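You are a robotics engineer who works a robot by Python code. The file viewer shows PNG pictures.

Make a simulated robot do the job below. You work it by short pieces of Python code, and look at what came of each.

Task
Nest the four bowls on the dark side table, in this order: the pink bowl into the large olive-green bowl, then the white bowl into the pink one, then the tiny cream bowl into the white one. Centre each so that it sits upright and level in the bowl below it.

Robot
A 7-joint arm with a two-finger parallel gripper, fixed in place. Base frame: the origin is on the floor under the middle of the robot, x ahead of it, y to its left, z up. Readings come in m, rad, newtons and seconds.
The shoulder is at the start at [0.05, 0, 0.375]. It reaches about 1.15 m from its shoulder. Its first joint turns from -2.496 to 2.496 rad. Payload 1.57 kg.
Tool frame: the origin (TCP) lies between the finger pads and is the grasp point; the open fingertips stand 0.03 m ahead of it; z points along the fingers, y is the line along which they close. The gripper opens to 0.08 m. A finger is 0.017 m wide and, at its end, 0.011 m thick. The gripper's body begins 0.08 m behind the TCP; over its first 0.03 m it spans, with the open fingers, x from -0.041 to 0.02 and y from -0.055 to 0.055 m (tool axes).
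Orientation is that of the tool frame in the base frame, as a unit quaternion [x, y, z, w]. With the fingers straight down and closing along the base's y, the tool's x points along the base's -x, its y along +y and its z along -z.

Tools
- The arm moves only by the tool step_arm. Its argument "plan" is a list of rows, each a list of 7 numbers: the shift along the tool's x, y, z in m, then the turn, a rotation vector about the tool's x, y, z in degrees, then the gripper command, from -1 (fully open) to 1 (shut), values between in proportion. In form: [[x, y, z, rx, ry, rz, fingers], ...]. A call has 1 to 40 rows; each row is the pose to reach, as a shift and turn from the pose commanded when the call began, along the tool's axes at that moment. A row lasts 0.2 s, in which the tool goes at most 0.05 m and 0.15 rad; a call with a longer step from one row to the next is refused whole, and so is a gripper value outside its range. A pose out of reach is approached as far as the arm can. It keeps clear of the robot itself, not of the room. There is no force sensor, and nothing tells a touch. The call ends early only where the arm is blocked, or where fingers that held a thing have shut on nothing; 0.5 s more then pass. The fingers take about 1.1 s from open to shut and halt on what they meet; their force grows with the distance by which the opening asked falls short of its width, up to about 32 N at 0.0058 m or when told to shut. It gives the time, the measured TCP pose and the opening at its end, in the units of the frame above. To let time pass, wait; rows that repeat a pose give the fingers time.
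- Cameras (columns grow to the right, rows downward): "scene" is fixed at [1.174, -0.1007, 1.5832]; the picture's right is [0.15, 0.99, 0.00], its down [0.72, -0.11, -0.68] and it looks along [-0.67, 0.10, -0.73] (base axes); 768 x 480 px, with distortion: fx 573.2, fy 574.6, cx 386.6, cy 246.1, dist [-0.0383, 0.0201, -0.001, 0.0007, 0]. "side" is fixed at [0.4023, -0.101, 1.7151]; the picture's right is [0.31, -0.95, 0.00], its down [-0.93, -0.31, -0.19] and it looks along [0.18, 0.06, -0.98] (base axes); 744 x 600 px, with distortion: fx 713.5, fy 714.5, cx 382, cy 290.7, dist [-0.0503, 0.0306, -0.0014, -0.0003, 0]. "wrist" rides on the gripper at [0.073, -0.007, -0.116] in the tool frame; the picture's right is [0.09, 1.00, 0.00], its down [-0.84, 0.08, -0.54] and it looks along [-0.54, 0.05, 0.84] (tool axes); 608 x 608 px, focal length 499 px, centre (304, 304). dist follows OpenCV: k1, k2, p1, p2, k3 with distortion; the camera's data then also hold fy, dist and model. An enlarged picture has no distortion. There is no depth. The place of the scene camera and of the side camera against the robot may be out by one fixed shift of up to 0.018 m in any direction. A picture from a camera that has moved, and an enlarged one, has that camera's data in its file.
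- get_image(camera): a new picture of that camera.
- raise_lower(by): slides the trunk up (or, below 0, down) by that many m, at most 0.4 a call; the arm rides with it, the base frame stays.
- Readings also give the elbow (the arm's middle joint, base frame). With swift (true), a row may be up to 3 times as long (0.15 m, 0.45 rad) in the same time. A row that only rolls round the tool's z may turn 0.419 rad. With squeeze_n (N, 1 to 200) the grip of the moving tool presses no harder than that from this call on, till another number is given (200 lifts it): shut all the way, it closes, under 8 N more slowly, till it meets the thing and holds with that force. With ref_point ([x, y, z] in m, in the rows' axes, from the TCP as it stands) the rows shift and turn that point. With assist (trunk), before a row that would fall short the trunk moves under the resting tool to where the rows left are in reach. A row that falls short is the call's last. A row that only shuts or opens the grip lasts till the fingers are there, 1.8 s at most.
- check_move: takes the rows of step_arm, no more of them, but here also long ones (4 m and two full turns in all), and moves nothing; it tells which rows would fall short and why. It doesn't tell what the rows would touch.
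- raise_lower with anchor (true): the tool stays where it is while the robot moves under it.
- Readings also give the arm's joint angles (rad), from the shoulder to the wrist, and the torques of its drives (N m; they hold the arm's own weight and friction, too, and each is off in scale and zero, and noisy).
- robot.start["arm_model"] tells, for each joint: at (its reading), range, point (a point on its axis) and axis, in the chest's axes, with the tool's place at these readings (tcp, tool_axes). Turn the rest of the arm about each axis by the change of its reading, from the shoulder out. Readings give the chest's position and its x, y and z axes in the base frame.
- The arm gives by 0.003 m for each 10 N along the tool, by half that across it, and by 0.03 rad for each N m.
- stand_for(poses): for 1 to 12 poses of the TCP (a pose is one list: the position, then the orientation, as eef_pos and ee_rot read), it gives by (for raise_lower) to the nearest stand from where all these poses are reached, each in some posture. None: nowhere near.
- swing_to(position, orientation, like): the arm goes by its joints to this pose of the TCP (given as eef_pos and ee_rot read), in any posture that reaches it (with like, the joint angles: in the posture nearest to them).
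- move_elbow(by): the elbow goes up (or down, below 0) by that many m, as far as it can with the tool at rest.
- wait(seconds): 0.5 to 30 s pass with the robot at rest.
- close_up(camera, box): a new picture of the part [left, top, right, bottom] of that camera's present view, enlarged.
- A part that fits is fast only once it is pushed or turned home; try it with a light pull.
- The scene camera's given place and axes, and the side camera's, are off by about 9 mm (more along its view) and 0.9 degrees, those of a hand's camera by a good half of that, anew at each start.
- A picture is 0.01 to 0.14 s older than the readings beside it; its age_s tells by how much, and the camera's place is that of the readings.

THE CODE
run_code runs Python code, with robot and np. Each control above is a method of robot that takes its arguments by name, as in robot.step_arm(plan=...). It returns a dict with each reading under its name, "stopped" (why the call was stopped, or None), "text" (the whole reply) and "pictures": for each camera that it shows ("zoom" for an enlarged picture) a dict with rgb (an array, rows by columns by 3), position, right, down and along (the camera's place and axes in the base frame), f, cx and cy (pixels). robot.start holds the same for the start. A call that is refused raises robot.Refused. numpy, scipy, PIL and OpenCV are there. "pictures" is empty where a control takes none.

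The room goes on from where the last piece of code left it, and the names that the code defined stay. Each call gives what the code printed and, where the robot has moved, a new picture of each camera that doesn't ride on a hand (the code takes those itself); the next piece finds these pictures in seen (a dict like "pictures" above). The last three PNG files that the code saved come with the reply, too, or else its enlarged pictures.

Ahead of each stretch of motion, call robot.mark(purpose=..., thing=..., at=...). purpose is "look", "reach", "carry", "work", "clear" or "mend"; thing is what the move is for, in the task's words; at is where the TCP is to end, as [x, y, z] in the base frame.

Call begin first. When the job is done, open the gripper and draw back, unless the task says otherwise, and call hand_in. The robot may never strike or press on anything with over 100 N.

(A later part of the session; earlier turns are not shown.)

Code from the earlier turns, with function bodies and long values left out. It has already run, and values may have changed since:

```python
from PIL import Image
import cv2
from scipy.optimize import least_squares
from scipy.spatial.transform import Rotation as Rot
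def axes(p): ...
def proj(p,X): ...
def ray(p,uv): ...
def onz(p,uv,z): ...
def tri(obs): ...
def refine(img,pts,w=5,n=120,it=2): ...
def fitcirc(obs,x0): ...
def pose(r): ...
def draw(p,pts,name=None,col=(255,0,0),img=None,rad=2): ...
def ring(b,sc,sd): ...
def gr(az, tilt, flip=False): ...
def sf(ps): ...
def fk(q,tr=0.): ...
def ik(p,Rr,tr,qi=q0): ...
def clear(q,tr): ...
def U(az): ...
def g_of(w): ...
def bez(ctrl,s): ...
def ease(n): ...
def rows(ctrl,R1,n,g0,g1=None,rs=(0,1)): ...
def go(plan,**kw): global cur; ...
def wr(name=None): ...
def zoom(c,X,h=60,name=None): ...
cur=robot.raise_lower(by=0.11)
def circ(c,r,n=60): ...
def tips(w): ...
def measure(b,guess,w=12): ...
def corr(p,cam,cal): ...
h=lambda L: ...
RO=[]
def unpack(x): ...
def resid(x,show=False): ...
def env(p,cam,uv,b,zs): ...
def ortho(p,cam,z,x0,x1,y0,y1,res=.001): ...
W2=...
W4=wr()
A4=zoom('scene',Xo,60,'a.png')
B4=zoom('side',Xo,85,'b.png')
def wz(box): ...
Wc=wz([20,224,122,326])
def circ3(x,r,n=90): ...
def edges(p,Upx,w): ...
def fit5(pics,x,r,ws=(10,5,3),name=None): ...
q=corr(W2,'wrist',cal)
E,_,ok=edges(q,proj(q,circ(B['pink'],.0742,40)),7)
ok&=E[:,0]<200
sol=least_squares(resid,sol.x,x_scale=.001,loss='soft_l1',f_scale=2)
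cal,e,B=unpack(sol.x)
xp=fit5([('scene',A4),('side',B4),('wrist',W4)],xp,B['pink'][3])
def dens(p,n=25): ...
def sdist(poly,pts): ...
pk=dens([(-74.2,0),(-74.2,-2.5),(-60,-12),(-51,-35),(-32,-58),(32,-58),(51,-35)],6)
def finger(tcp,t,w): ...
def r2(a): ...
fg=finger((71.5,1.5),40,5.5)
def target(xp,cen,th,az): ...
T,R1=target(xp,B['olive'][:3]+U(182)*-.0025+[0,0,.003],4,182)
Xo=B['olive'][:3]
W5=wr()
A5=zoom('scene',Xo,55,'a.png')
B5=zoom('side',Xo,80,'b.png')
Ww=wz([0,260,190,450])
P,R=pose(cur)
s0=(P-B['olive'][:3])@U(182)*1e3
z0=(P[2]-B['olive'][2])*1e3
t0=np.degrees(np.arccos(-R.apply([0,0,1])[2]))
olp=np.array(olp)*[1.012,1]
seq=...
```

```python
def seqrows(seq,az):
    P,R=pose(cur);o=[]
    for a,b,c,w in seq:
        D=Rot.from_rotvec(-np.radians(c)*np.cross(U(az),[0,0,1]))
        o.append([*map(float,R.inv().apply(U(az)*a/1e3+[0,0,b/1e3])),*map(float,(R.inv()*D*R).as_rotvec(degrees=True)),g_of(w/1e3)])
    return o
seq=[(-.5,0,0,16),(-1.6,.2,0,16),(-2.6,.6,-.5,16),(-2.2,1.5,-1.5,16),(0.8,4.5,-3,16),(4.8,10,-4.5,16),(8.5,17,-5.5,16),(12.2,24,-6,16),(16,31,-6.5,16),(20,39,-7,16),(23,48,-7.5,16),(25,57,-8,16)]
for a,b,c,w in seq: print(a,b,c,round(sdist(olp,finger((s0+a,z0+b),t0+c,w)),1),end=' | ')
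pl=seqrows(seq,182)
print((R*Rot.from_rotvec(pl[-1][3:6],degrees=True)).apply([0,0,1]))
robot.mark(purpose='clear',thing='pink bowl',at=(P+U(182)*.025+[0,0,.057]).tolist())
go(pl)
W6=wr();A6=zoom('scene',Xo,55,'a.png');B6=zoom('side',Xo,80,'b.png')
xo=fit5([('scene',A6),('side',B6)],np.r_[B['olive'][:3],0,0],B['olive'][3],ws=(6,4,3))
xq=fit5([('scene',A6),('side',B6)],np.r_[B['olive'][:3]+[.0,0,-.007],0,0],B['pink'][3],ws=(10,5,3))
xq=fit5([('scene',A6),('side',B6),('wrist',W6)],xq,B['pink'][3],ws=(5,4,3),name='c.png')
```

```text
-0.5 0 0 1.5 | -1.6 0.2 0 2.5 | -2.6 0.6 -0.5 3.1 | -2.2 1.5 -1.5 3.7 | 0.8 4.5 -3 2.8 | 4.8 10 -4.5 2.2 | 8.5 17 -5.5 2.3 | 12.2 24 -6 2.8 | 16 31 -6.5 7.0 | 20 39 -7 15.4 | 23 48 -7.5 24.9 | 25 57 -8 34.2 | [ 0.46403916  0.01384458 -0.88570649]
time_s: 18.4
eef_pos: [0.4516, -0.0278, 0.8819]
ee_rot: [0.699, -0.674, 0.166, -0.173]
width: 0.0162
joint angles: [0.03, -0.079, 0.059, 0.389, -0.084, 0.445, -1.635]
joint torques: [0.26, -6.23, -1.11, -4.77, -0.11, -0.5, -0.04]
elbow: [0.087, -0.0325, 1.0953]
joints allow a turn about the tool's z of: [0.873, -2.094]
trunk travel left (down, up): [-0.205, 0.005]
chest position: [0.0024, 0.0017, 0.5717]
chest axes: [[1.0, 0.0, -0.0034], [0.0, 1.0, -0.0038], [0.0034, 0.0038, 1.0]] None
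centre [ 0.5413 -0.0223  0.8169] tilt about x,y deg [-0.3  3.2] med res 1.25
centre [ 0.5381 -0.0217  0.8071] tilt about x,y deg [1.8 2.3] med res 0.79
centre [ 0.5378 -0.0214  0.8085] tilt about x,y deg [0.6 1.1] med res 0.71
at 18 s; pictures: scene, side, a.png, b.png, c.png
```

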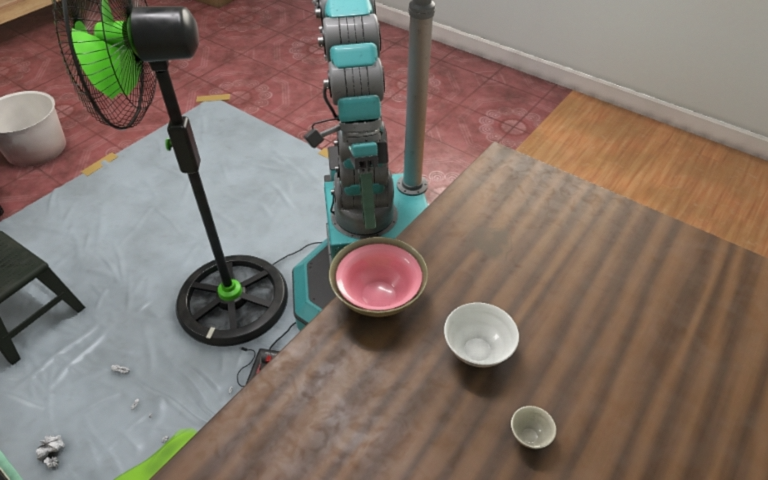

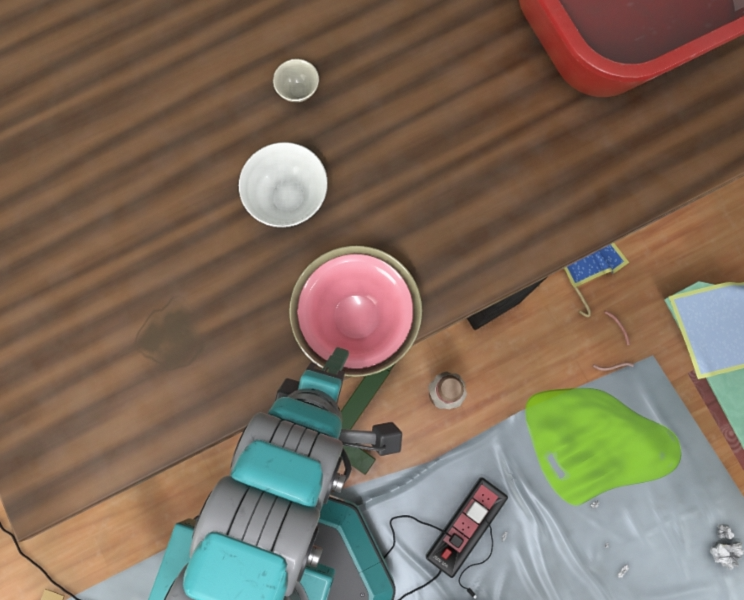

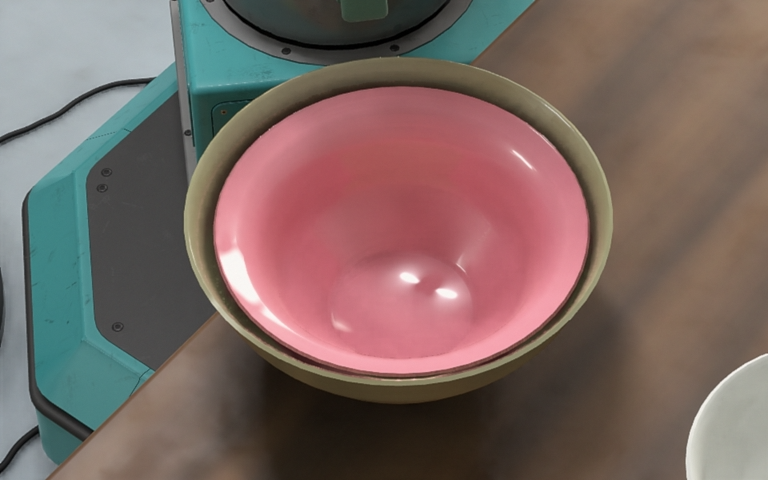

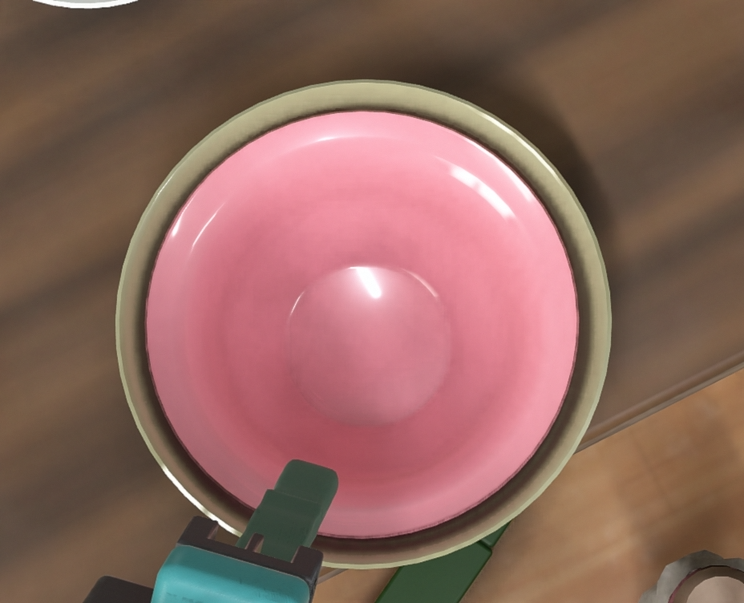

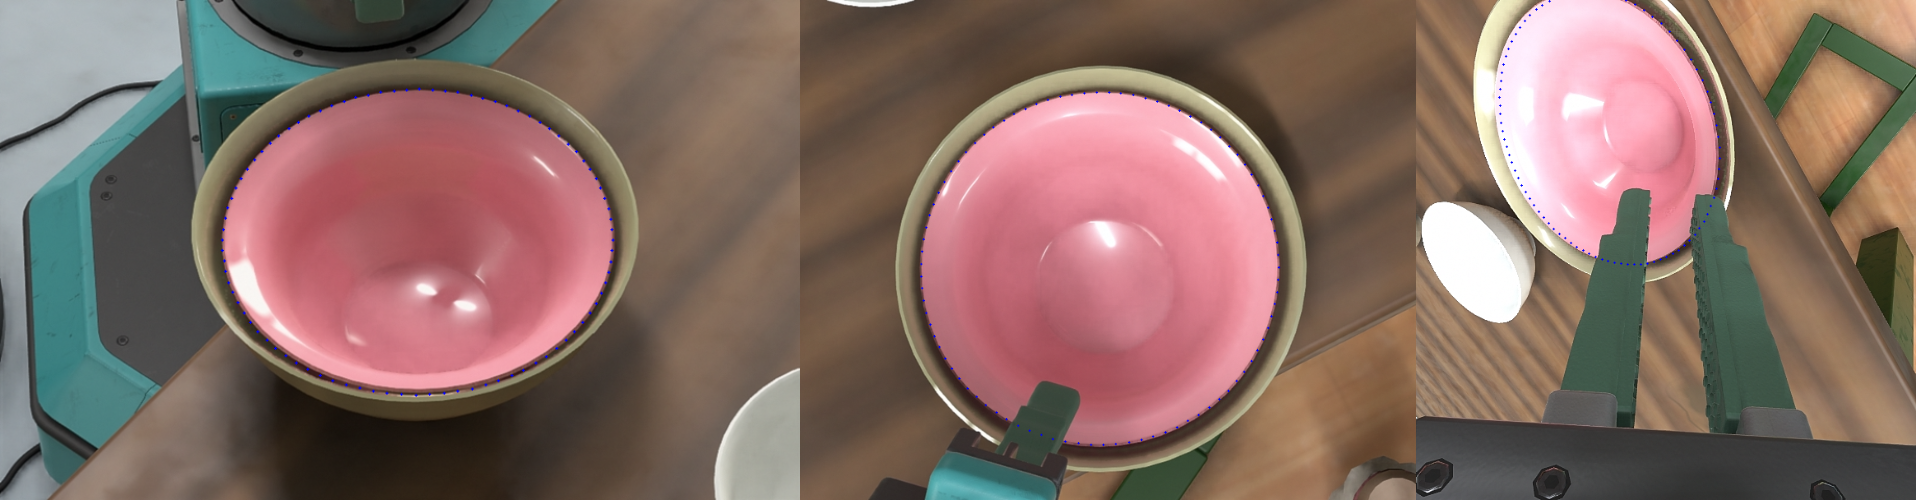

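```python
xo=fit5([('scene',A6),('side',B6),('wrist',W6)],[.5372,-.022,.8162,0,0],B['olive'][3],ws=(5,4,3))
xq=fit5([('scene',A6),('side',B6),('wrist',W6)],[.5376,-.0215,.8105,0,0],B['pink'][3],ws=(4,3,3),name='c.png')
print('white outer',env(Ww,'wrist',h(np.vstack([np.linspace((200,93),(365,90),25),np.linspace((365,90),(520,115),25)])),'white',range(0,40,3)))
print('white outer',env(Ww,'wrist',h(np.vstack([np.linspace((765,1080),(858,960),25),np.linspace((858,960),(945,760),25)])),'white',range(0,40,3)))
Aw=zoom('scene',B['white'][:3],50);Bw=zoom('side',B['white'][:3],60)
xw=fit5([('scene',Aw),('side',Bw),('wrist',W6),('wrist',Ww)],np.r_[B['white'][:3],0,0],B['white'][3],ws=(8,4,3),name='b.png')
Ww2=wz([0,235,170,405]);Image.fromarray(Ww2['rgb']).resize((1216,1216),Image.BICUBIC).save('a.png')
```

```text
centre [ 0.5372 -0.0224  0.8168] tilt about x,y deg [ 0.1 -0.2] med res 0.65
centre [ 0.5375 -0.0215  0.8101] tilt about x,y deg [ 0.1 -0.6] med res 0.75
white outer [(0, 61.4), (3, 60.2), (6, 59.1), (9, 58.1), (12, 57.0), (15, 56.0), (18, 54.5), (21, 52.8), (24, 51.1), (27, 49.4), (30, 47.7), (33, 46.7), (36, 46.5), (39, 47.2)]
white outer [(0, 58.8), (3, 57.6), (6, 56.6), (9, 55.6), (12, 54.6), (15, 53.6), (18, 51.9), (21, 50.1), (24, 48.2), (27, 46.3), (30, 44.5), (33, 42.6), (36, 40.8), (39, 39.3)]
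centre [0.6729 0.129  0.8022] tilt about x,y deg [ 0.4 -0.1] med res 0.99
at 18 s; pictures: c.png, a.png
```

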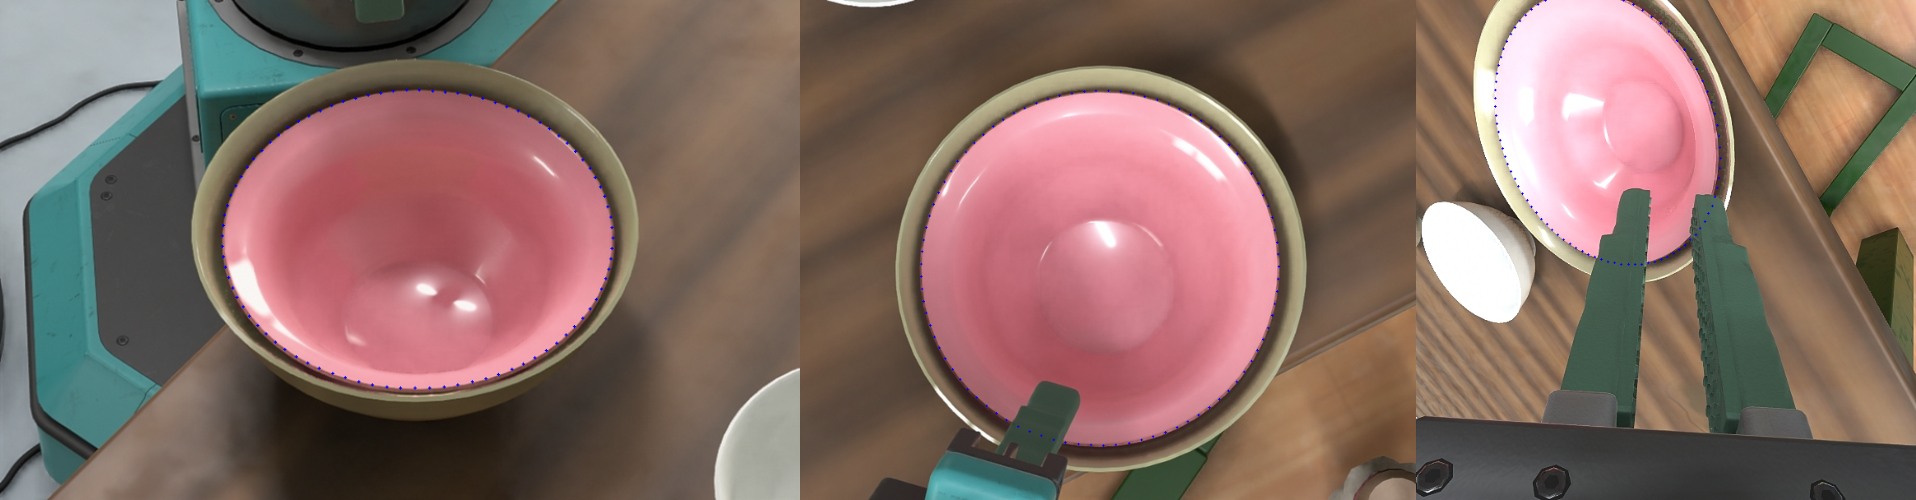

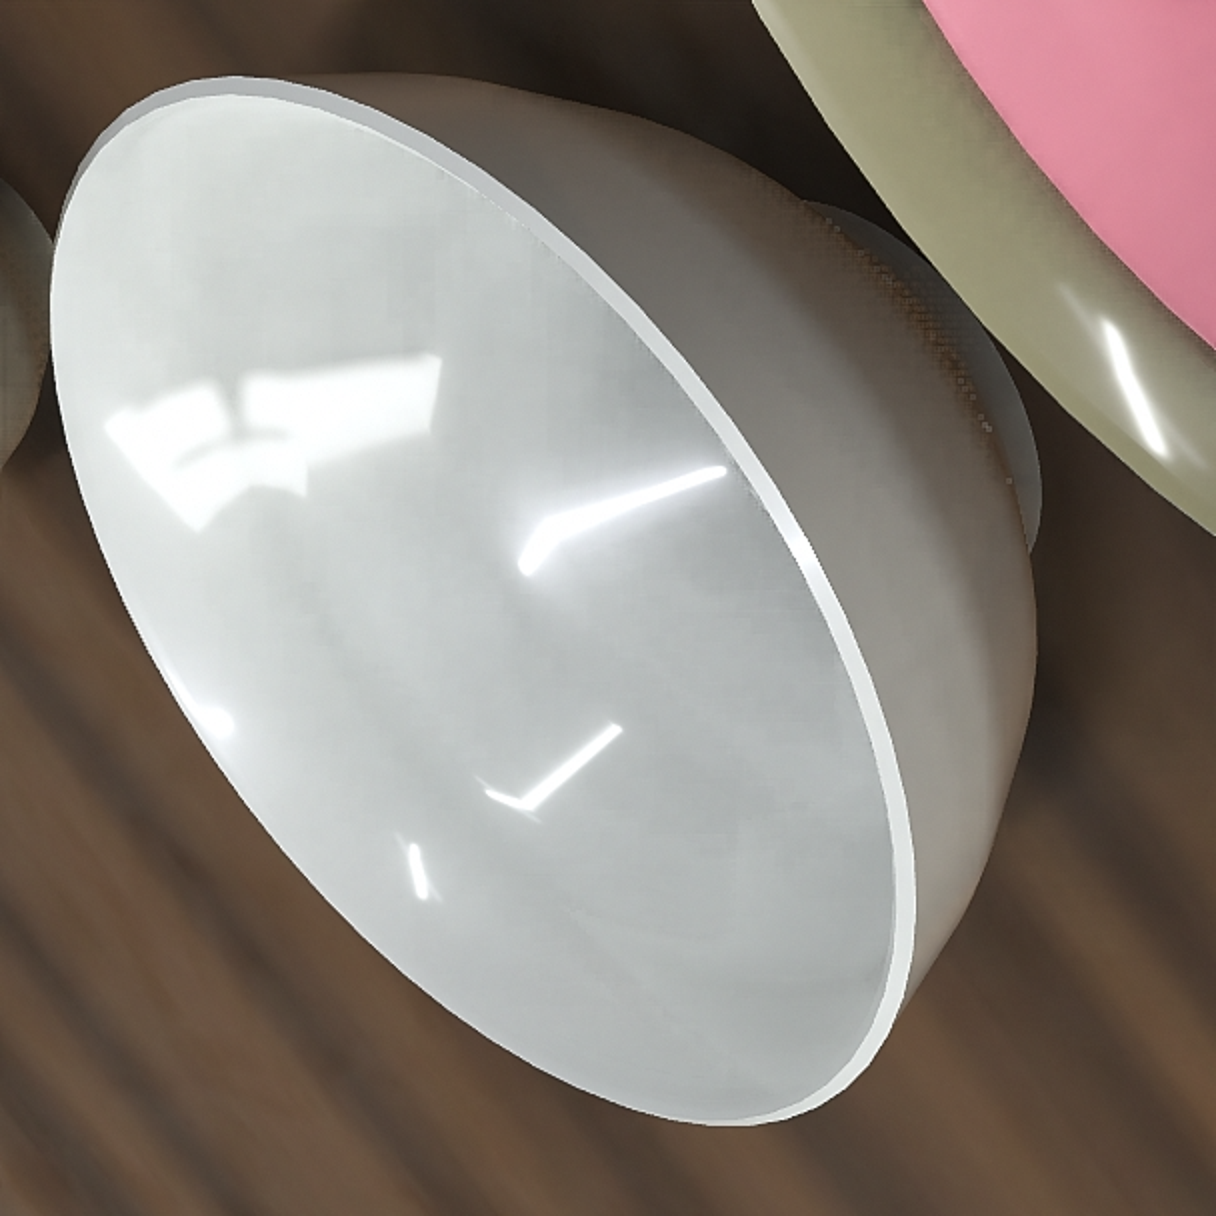

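```python
azw=186;Rw=gr(azw,19.5);dz=Rw.apply([0,0,1.])
Gw=xw[:3]+U(azw)*.0645+[0,0,.0151]
pre=Gw-dz*.035
P,R=pose(cur)
pl=rows([P*.6+pre*.4+[0,0,.025],pre-dz*.035,pre],Rw,9,g_of(.016),g_of(.028))
ck=robot.check_move(plan=pl);print(ck['text'])
if 'every row' in ck['text']:
    robot.mark(purpose='reach',thing='white bowl',at=Gw.tolist())
    go(pl);print(pre)
    W7=wr('w.png');A7=zoom('scene',xw[:3],55);B7=zoom('side',xw[:3],70)
    xw1=fit5([('scene',A7),('side',B7)],xw,B['white'][3],ws=(8,4,3))
    xw3=fit5([('wrist',W7)],xw,B['white'][3],ws=(10,5,3))
    xw2=fit5([('scene',A7),('side',B7),('wrist',W7)],xw,B['white'][3],ws=(10,5,3),name='c.png')
```

```text
every row is in reach
time_s: 20.7
eef_pos: [0.5995, 0.1217, 0.8508]
ee_rot: [0.73, -0.662, 0.112, -0.125]
width: 0.0262
joint angles: [-0.147, 0.099, -0.045, 0.232, 0.061, 0.524, -1.468]
joint torques: [0.34, -13.88, 1.38, -2.92, -0.14, -0.23, 0.08]
elbow: [0.2763, 0.062, 1.0705]
joints allow a turn about the tool's z of: [4.538, -1.571]
trunk travel left (down, up): [-0.205, 0.005]
chest position: [0.0029, 0.002, 0.5717]
chest axes: [[1.0, 0.0, -0.0043], [0.0, 1.0, -0.0043], [0.0043, 0.0043, 1.0]] None
[0.59714484 0.12101065 0.85033403]
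centre [0.6722 0.1295 0.801 ] tilt about x,y deg [0.1 0. ] med res 0.24
centre [0.6744 0.1276 0.8016] tilt about x,y deg [0.4 0.1] med res 0.23
centre [0.6723 0.1294 0.8012] tilt about x,y deg [ 0.1 -0.1] med res 0.35
at 21 s; pictures: scene, side, w.png, c.png
```

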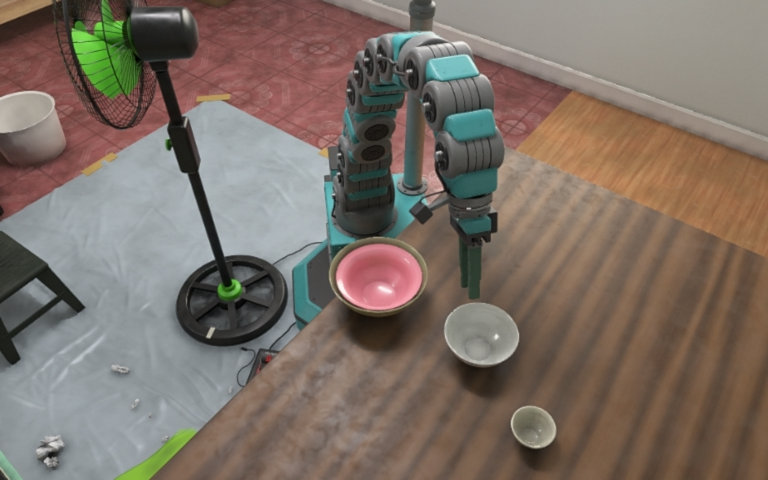

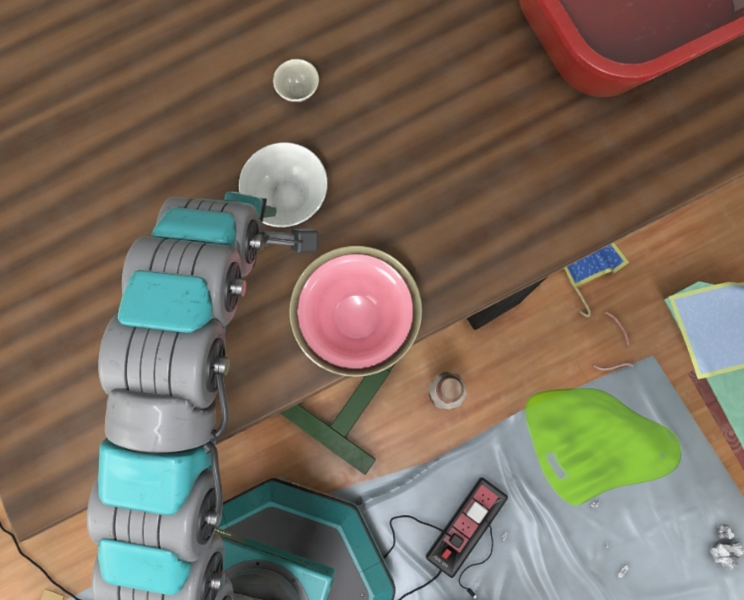

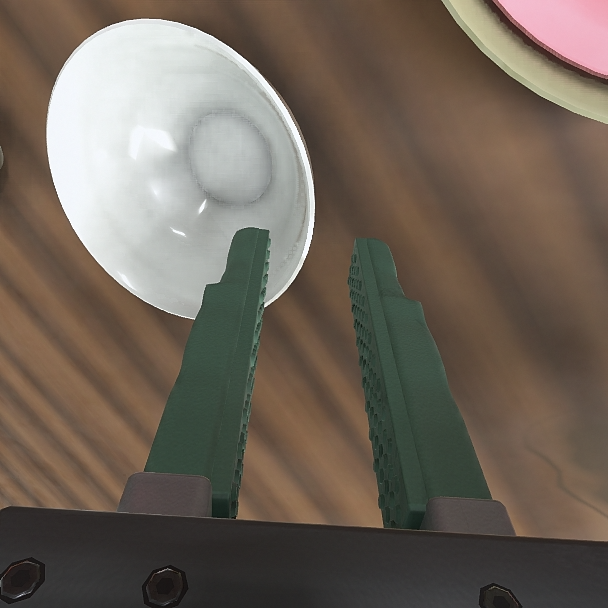

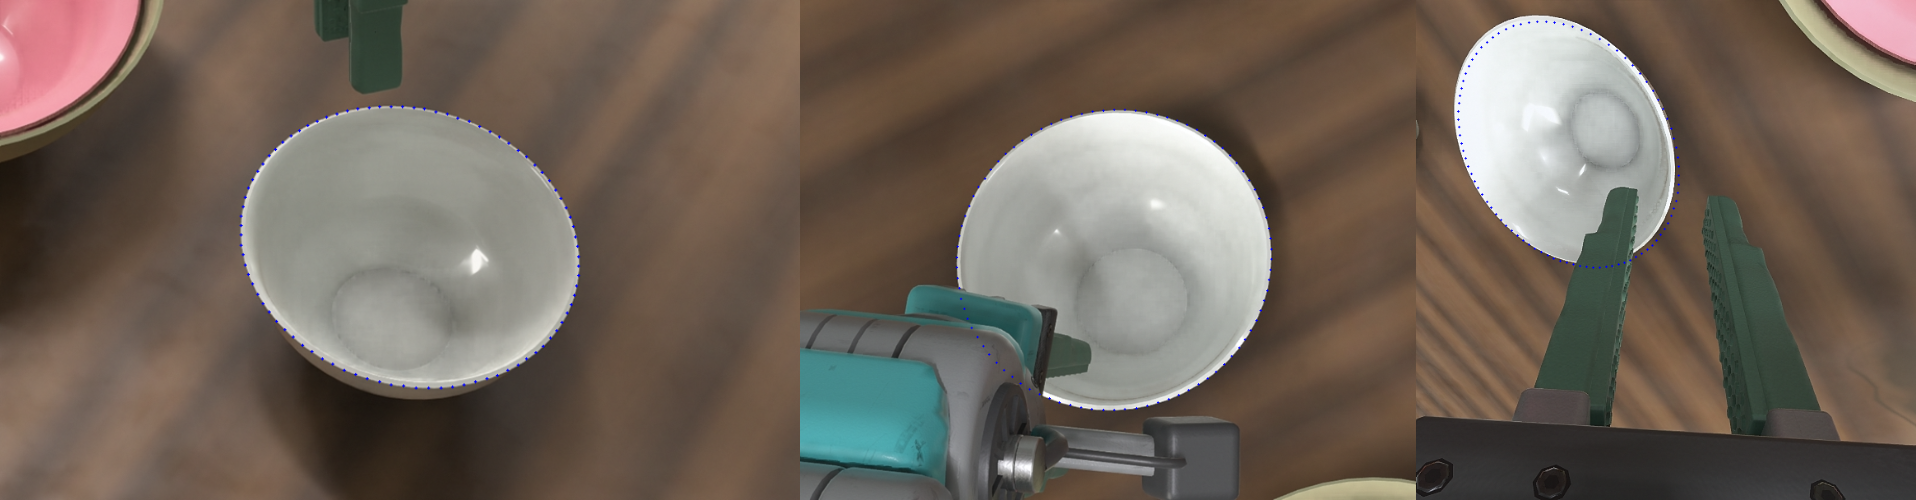

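```python
cw=np.array([.674,.128,.8014]);Gw=cw+U(azw)*.0643+[0,0,.0146]
robot.mark(purpose='reach',thing='white bowl',at=Gw.tolist())
pl=rows([Gw],Rw,4,g_of(.028));pl.append(pl[-1][:6]+[1.])
go(pl,squeeze_n=25);print(Gw)
W8=wr('w.png');A8=zoom('scene',xw[:3],55);B8=zoom('side',xw[:3],70)
xw1=fit5([('scene',A8),('side',B8)],xw1,B['white'][3],ws=(10,5,3),name='c.png')
xw3=fit5([('wrist',W8)],xw3,B['white'][3],ws=(12,6,3),name='b.png')
```

```text
time_s: 22.9
eef_pos: [0.6107, 0.1217, 0.8177]
ee_rot: [0.732, -0.659, 0.117, -0.129]
width: 0.0055
joint angles: [-0.152, 0.098, -0.045, 0.267, 0.058, 0.475, -1.48]
joint torques: [-0.66, -3.25, 0.5, 2.28, 0.12, 2.38, -0.09]
elbow: [0.2822, 0.0607, 1.0597]
joints allow a turn about the tool's z of: [4.538, -1.571]
trunk travel left (down, up): [-0.205, 0.005]
chest position: [0.0027, 0.0019, 0.5718]
chest axes: [[1.0, -0.0001, -0.004], [0.0, 1.0, -0.0042], [0.004, 0.0042, 1.0]] None
[0.61005224 0.12127882 0.816     ]
centre [0.6696 0.1305 0.8011] tilt about x,y deg [-0.1  0.1] med res 0.24
centre [0.6708 0.1283 0.8004] tilt about x,y deg [0.2 0.2] med res 0.21
at 23 s; pictures: scene, side, w.png, c.png, b.png
```

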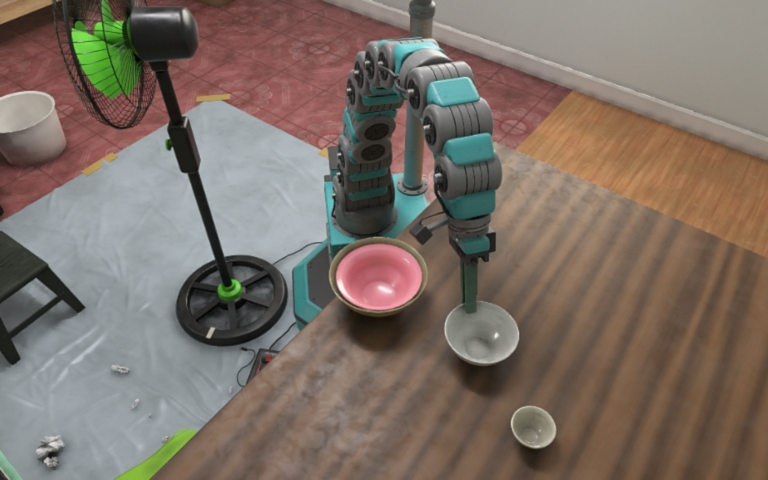

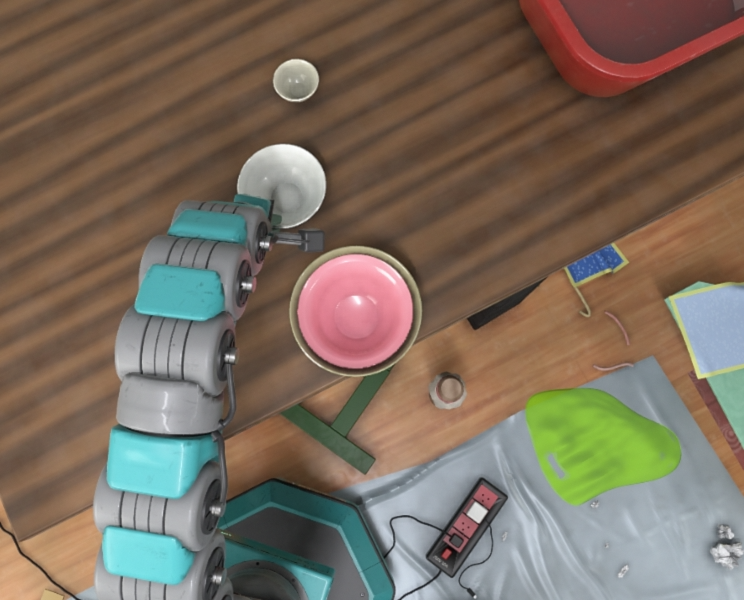

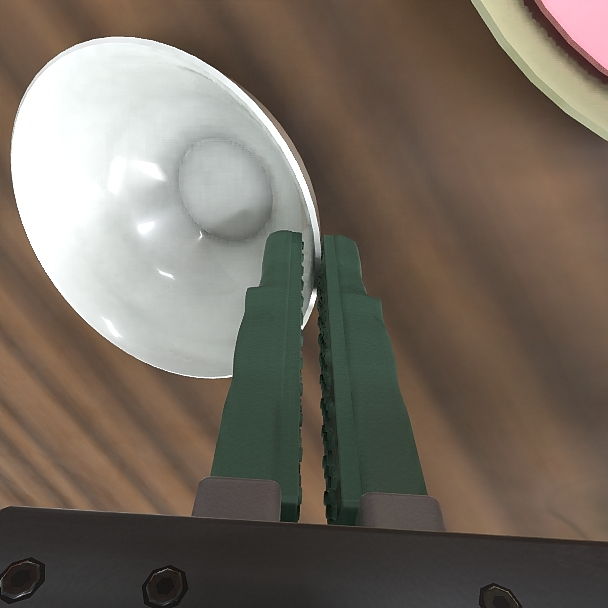

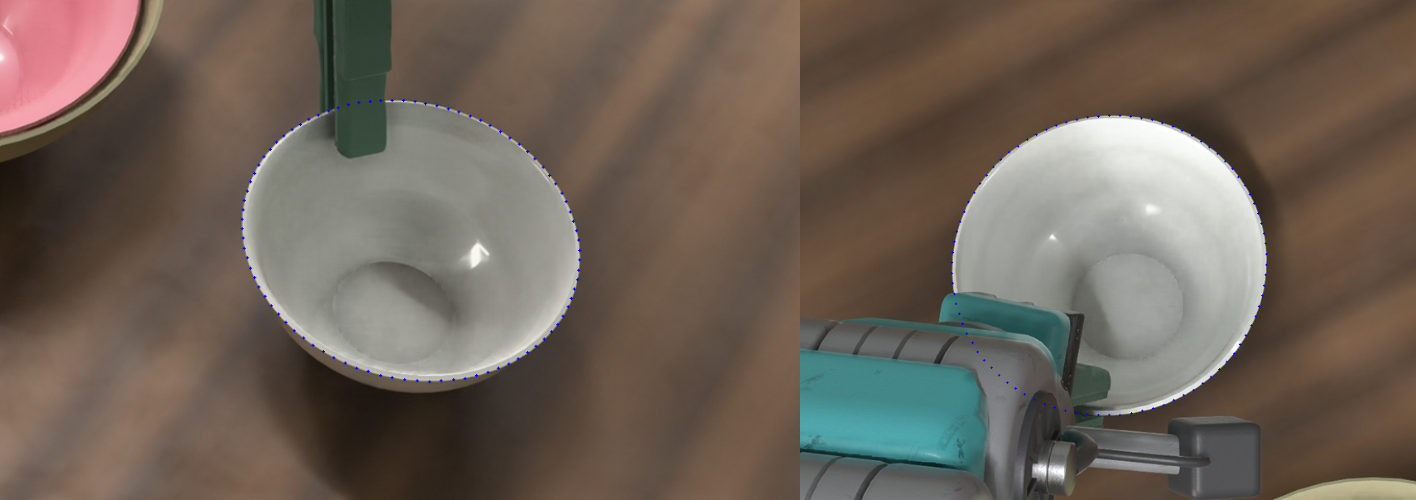

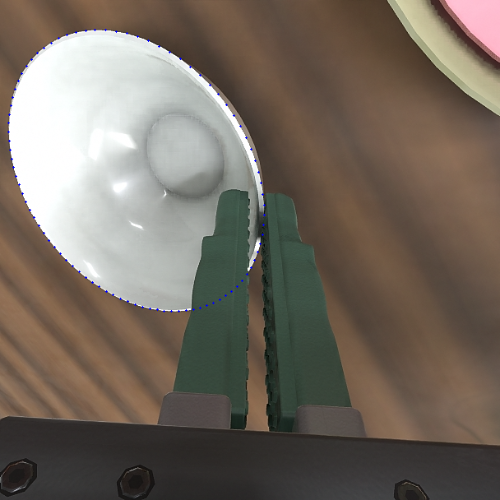

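```python
P,R=pose(cur);ch=R.inv().apply(xw3[:3]-P)
ST=np.array([.5375,-.0217,.8101])
R1=gr(182,20);T=np.r_[ST[:2],0.868]-R1.apply(ch)
ctrl=[P+[0,0,.06],P*.8+T*.2+[0,0,.10],T+[.008,.01,.05],T]
pl=rows(ctrl,R1,14,1)
path=bez([P]+ctrl,np.linspace(0,1,60))+R1.apply(ch)
PR=dens([(60.5,0),(55,-15),(44,-33),(23,-56),(0,-56)])/1e3
orim=circ(xo,B['olive'][3],120)
print('min clearance',min(np.min(np.linalg.norm(np.c_[np.linalg.norm((orim-c)[:,:2],axis=1),(orim-c)[:,2]][:,None]-PR[None],axis=2)) for c in path), path[:,2].max())
ck=robot.check_move(plan=pl);print(ck['text'])
if 'every row' in ck['text']:
    robot.mark(purpose='carry',thing='white bowl',at=T.tolist())
    go(pl);print(T)
    Xo=ST+[0,0,.025]
    W9=wr('w.png');A9=zoom('scene',Xo,58);B9=zoom('side',Xo,80)
    xa=fit5([('scene',A9),('side',B9)],np.r_[ST[:2],.866,0,0],B['white'][3],ws=(20,10,5,3),name='c.png')
    xb=fit5([('wrist',W9)],xa,B['white'][3],ws=(12,6,3),name='b.png')
```

```text
min clearance 0.033817600291986875 0.9104214029232315
every row is in reach
time_s: 26.3
eef_pos: [0.4771, -0.0273, 0.885]
ee_rot: [0.711, -0.683, 0.116, -0.121]
width: 0.0042
joint angles: [0.03, -0.017, 0.038, 0.321, -0.047, 0.525, -1.66]
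joint torques: [0.77, -8.76, -0.53, -13.11, -0.1, 0.41, 0.11]
elbow: [0.1475, -0.0255, 1.0998]
joints allow a turn about the tool's z of: [5.236, -1.92]
trunk travel left (down, up): [-0.205, 0.005]
chest position: [0.0026, 0.0017, 0.5715]
chest axes: [[1.0, 0.0, -0.0039], [0.0, 1.0, -0.0039], [0.0039, 0.0039, 1.0]] None
[ 0.47712179 -0.02410418  0.88538709]
centre [ 0.5371 -0.0228  0.8631] tilt about x,y deg [-0.8  6.5] med res 0.25
centre [ 0.5395 -0.0223  0.8634] tilt about x,y deg [-0.2  6.4] med res 0.22
at 26 s; pictures: scene, side, w.png, c.png, b.png
```

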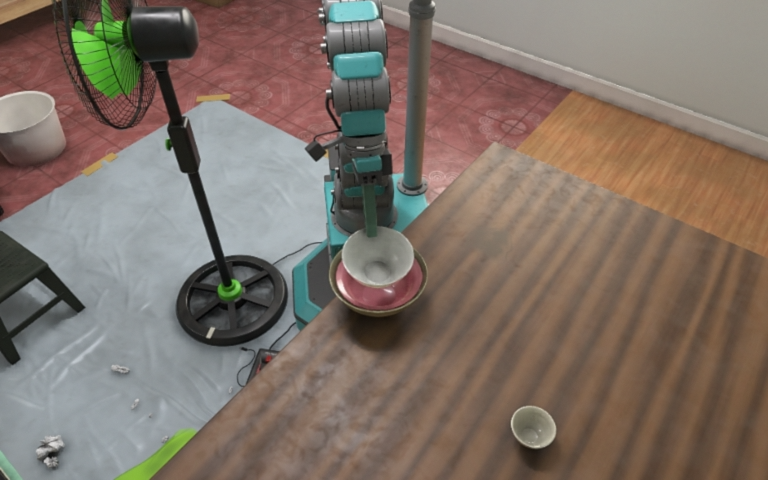

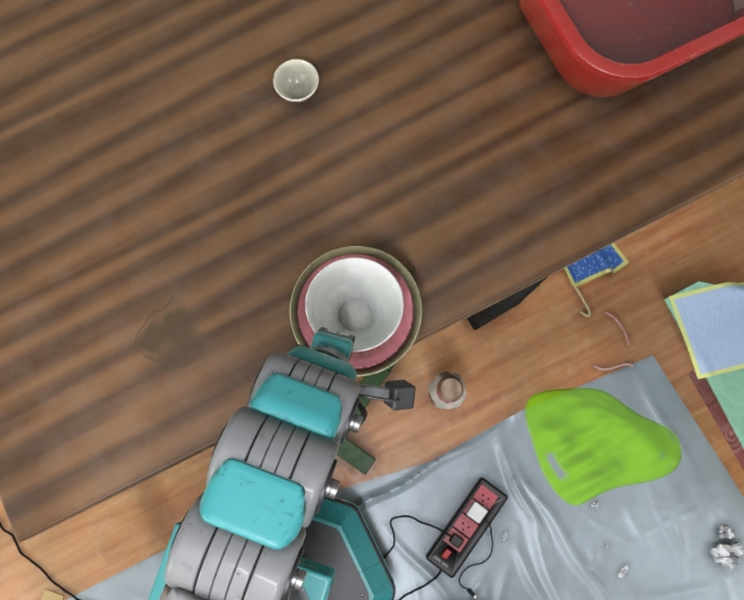

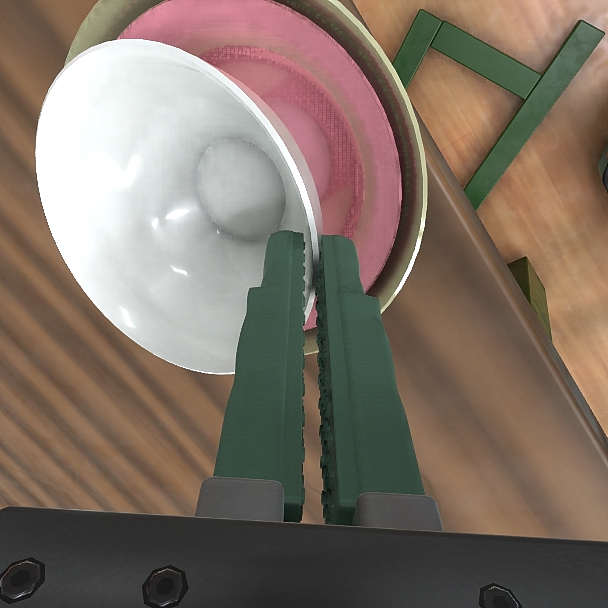

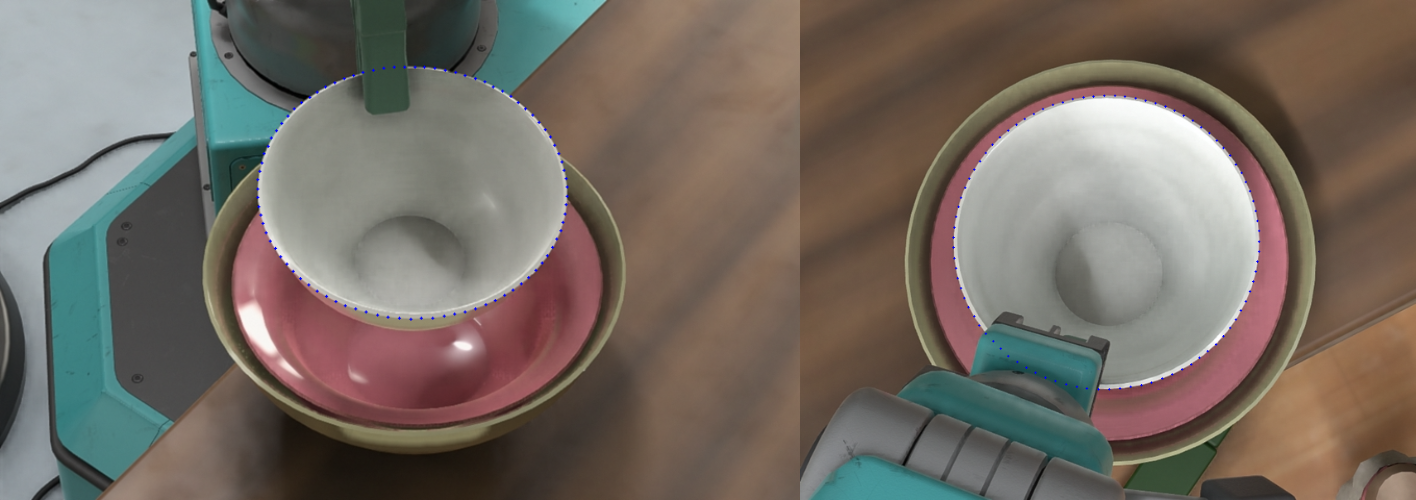

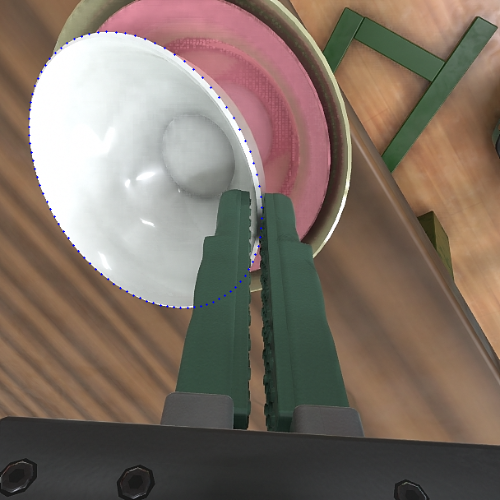

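```python
pkp=[(-5,-52.5),(30.6,-52.5),(48,-36),(50.5,-31),(57,-14),(61,-7.5),(64.5,-4.3),(74.5,.5),(75.5,-2),(60,-40),(36,-70),(-5,-70)]
wh=dens([(-60.5,0),(-55.3,-15),(-44.3,-33),(-23.5,-53),(-23,-55.5),(23,-55.5),(23.5,-53),(44.3,-33),(55.3,-15),(60.5,0)],8)
P,R=pose(cur);xm=(xa+xb)/2
s0=(P-xb[:3])@U(182)*1e3;z0=(P[2]-xb[2])*1e3;t0=np.degrees(np.arccos(-R.apply([0,0,1])[2]));print(s0,z0,t0)
fg=finger((s0,z0),t0,4.2)@r2(-6.45).T;print(fg[0])
for th in (0,2,4,6):
    o=[]
    for ds in (-6,-4,-2,0):
        for z in np.arange(-5,30,.5):
            a=sdist(pkp,wh@r2(th).T+[ds,z]);b=sdist(pkp,fg@r2(th).T+[ds,z])
            if a>0.3 and b>1.:break
        o.append('ds%d z%.1f (%.1f,%.1f)'%(ds,z,a,b))
    print(th,o)
```

```text
62.5679505632483 21.576512040250794 19.298082528117295
[ 53.45477703 -13.52235717]
0 ['ds-6 z9.0 (0.5,2.6)', 'ds-4 z9.0 (2.2,1.3)', 'ds-2 z10.5 (4.7,1.0)', 'ds0 z12.5 (7.4,1.3)']
2 ['ds-6 z10.0 (0.6,4.7)', 'ds-4 z7.0 (0.7,1.2)', 'ds-2 z9.0 (3.4,1.3)', 'ds0 z10.5 (5.9,1.2)']
4 ['ds-6 z10.5 (0.3,6.5)', 'ds-4 z7.5 (0.5,2.9)', 'ds-2 z7.0 (1.9,1.2)', 'ds0 z8.5 (4.0,1.0)']
6 ['ds-6 z11.5 (0.4,8.6)', 'ds-4 z8.0 (0.3,4.7)', 'ds-2 z5.5 (0.4,1.5)', 'ds0 z7.0 (1.9,1.3)']
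at 26 s; pictures: none, as the robot has not moved
```

```python
T,R1=target(xm,ST+U(182)*-.002+[0,0,.0075],3,182)
print(T,R1.apply([0,0,1]))
robot.mark(purpose='carry',thing='white bowl',at=T.tolist())
go(rows([T],R1,6,1))
W10=wr('w.png');A10=zoom('scene',ST,55);B10=zoom('side',ST,80)
xa=fit5([('scene',A10),('side',B10)],np.r_[ST+[.002,0,.008],0,.05],B['white'][3],ws=(12,6,3),name='c.png')
xb=fit5([('wrist',W10)],xa,B['white'][3],ws=(12,6,3))
```

```text
[ 0.4771019  -0.02646715  0.8355542 ] [ 0.38677258  0.01972253 -0.9219642 ]
time_s: 27.8
eef_pos: [0.4767, -0.0267, 0.8351]
ee_rot: [0.707, -0.679, 0.136, -0.144]
width: 0.0044
joint angles: [0.04, -0.047, 0.049, 0.4, -0.061, 0.428, -1.651]
joint torques: [0.61, -7.54, -0.69, -4.17, -0.19, -0.48, -0.04]
elbow: [0.1323, -0.0294, 1.0878]
joints allow a turn about the tool's z of: [5.061, -1.92]
trunk travel left (down, up): [-0.205, 0.005]
chest position: [0.0025, 0.0017, 0.5715]
chest axes: [[1.0, 0.0, -0.0036], [0.0, 1.0, -0.0038], [0.0036, 0.0038, 1.0]] None
centre [ 0.5388 -0.0218  0.8168] tilt about x,y deg [-0.4  2.8] med res 0.24
centre [ 0.5414 -0.0217  0.8171] tilt about x,y deg [0.1 2.8] med res 0.22
at 28 s; pictures: scene, side, w.png, c.png
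```

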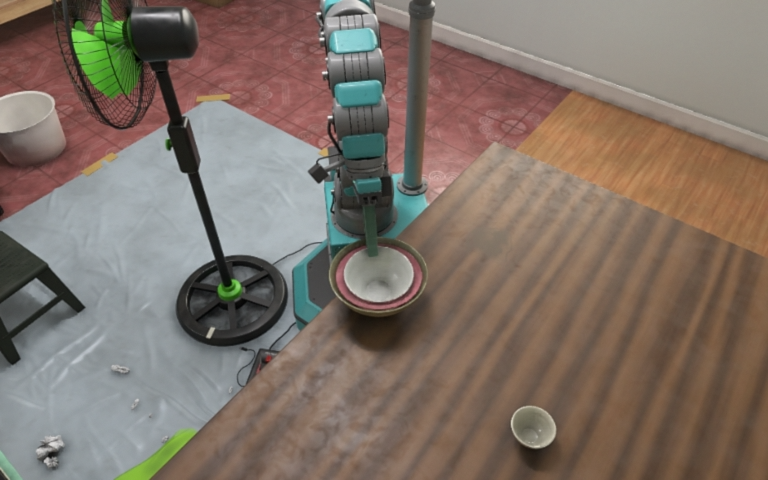

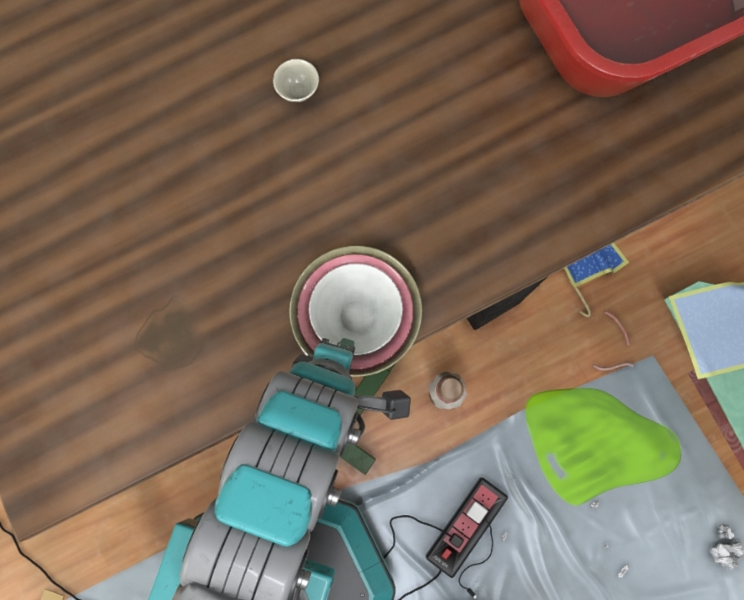

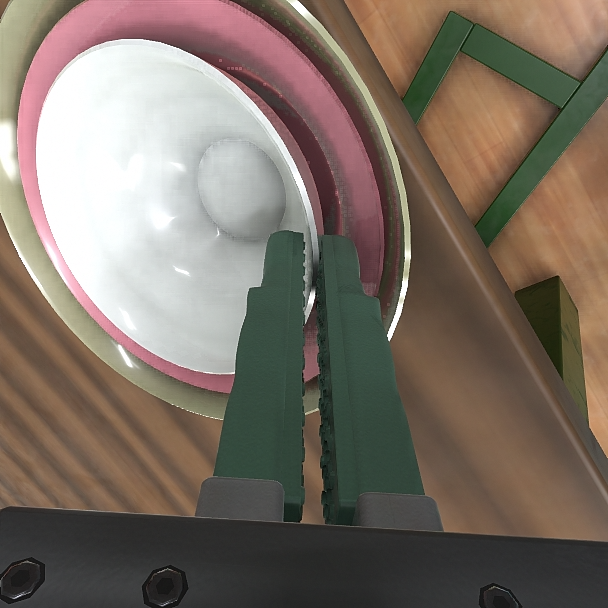

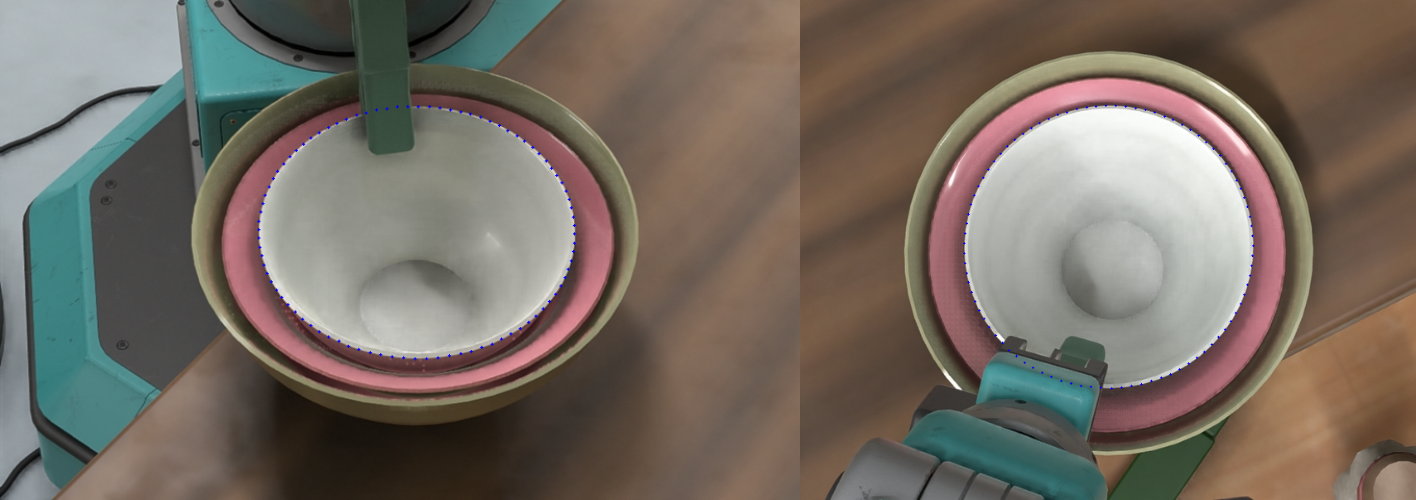

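```python
P,R=pose(cur)
seq=[(-.5,.4,0,14),(-1.3,1,0,14),(-2,1.8,0,14),(-2.3,2.4,0,14),(-2,3.4,0,14),(0,8,0,14),(3.2,16,0,14),(6.5,26,1,14),(8,36,2,14),(8,42,3,14)]
robot.mark(purpose='clear',thing='white bowl',at=(P+U(182)*.008+[0,0,.042]).tolist())
go(seqrows(seq,182))
W11=wr('w.png');A11=zoom('scene',ST,55);B11=zoom('side',ST,80)
for nm,x in (('olive',xo),('pink',xq),('white',np.r_[ST+[0,0,.003],0,0])):
    xs=fit5([('scene',A11),('side',B11)],x,B[nm][3],ws=(10,5,3) if nm=='white' else (4,3),name='c.png')
    xs2=fit5([('wrist',W11)],xs,B[nm][3],ws=(8,5,3))
```

```text
time_s: 30.7
eef_pos: [0.4688, -0.0268, 0.877]
ee_rot: [0.704, -0.675, 0.154, -0.158]
width: 0.0144
joint angles: [0.03, -0.056, 0.051, 0.372, -0.065, 0.456, -1.648]
joint torques: [0.48, -7.22, -0.27, -5.16, -0.09, -0.36, 0.01]
elbow: [0.1124, -0.0287, 1.0985]
joints allow a turn about the tool's z of: [1.745, -2.094]
trunk travel left (down, up): [-0.205, 0.005]
chest position: [0.0024, 0.0017, 0.5715]
chest axes: [[1.0, 0.0, -0.0036], [0.0, 1.0, -0.0038], [0.0036, 0.0038, 1.0]] None
centre [ 0.5367 -0.0223  0.8162] tilt about x,y deg [ 0.2 -0.1] med res 0.24
centre [ 0.5391 -0.0228  0.815 ] tilt about x,y deg [0.4 0.1] med res 0.04
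centre [ 0.5355 -0.022   0.81  ] tilt about x,y deg [-0.2 -0.6] med res 0.48
centre [ 0.5377 -0.023   0.8078] tilt about x,y deg [ 0.9 -0.2] med res 0.25
centre [ 0.5326 -0.0226  0.81  ] tilt about x,y deg [ 0.1 -0.1] med res 0.23
centre [ 0.5351 -0.0232  0.8089] tilt about x,y deg [0.4 0.2] med res 0.16
at 31 s; pictures: scene, side, w.png, c.png
```

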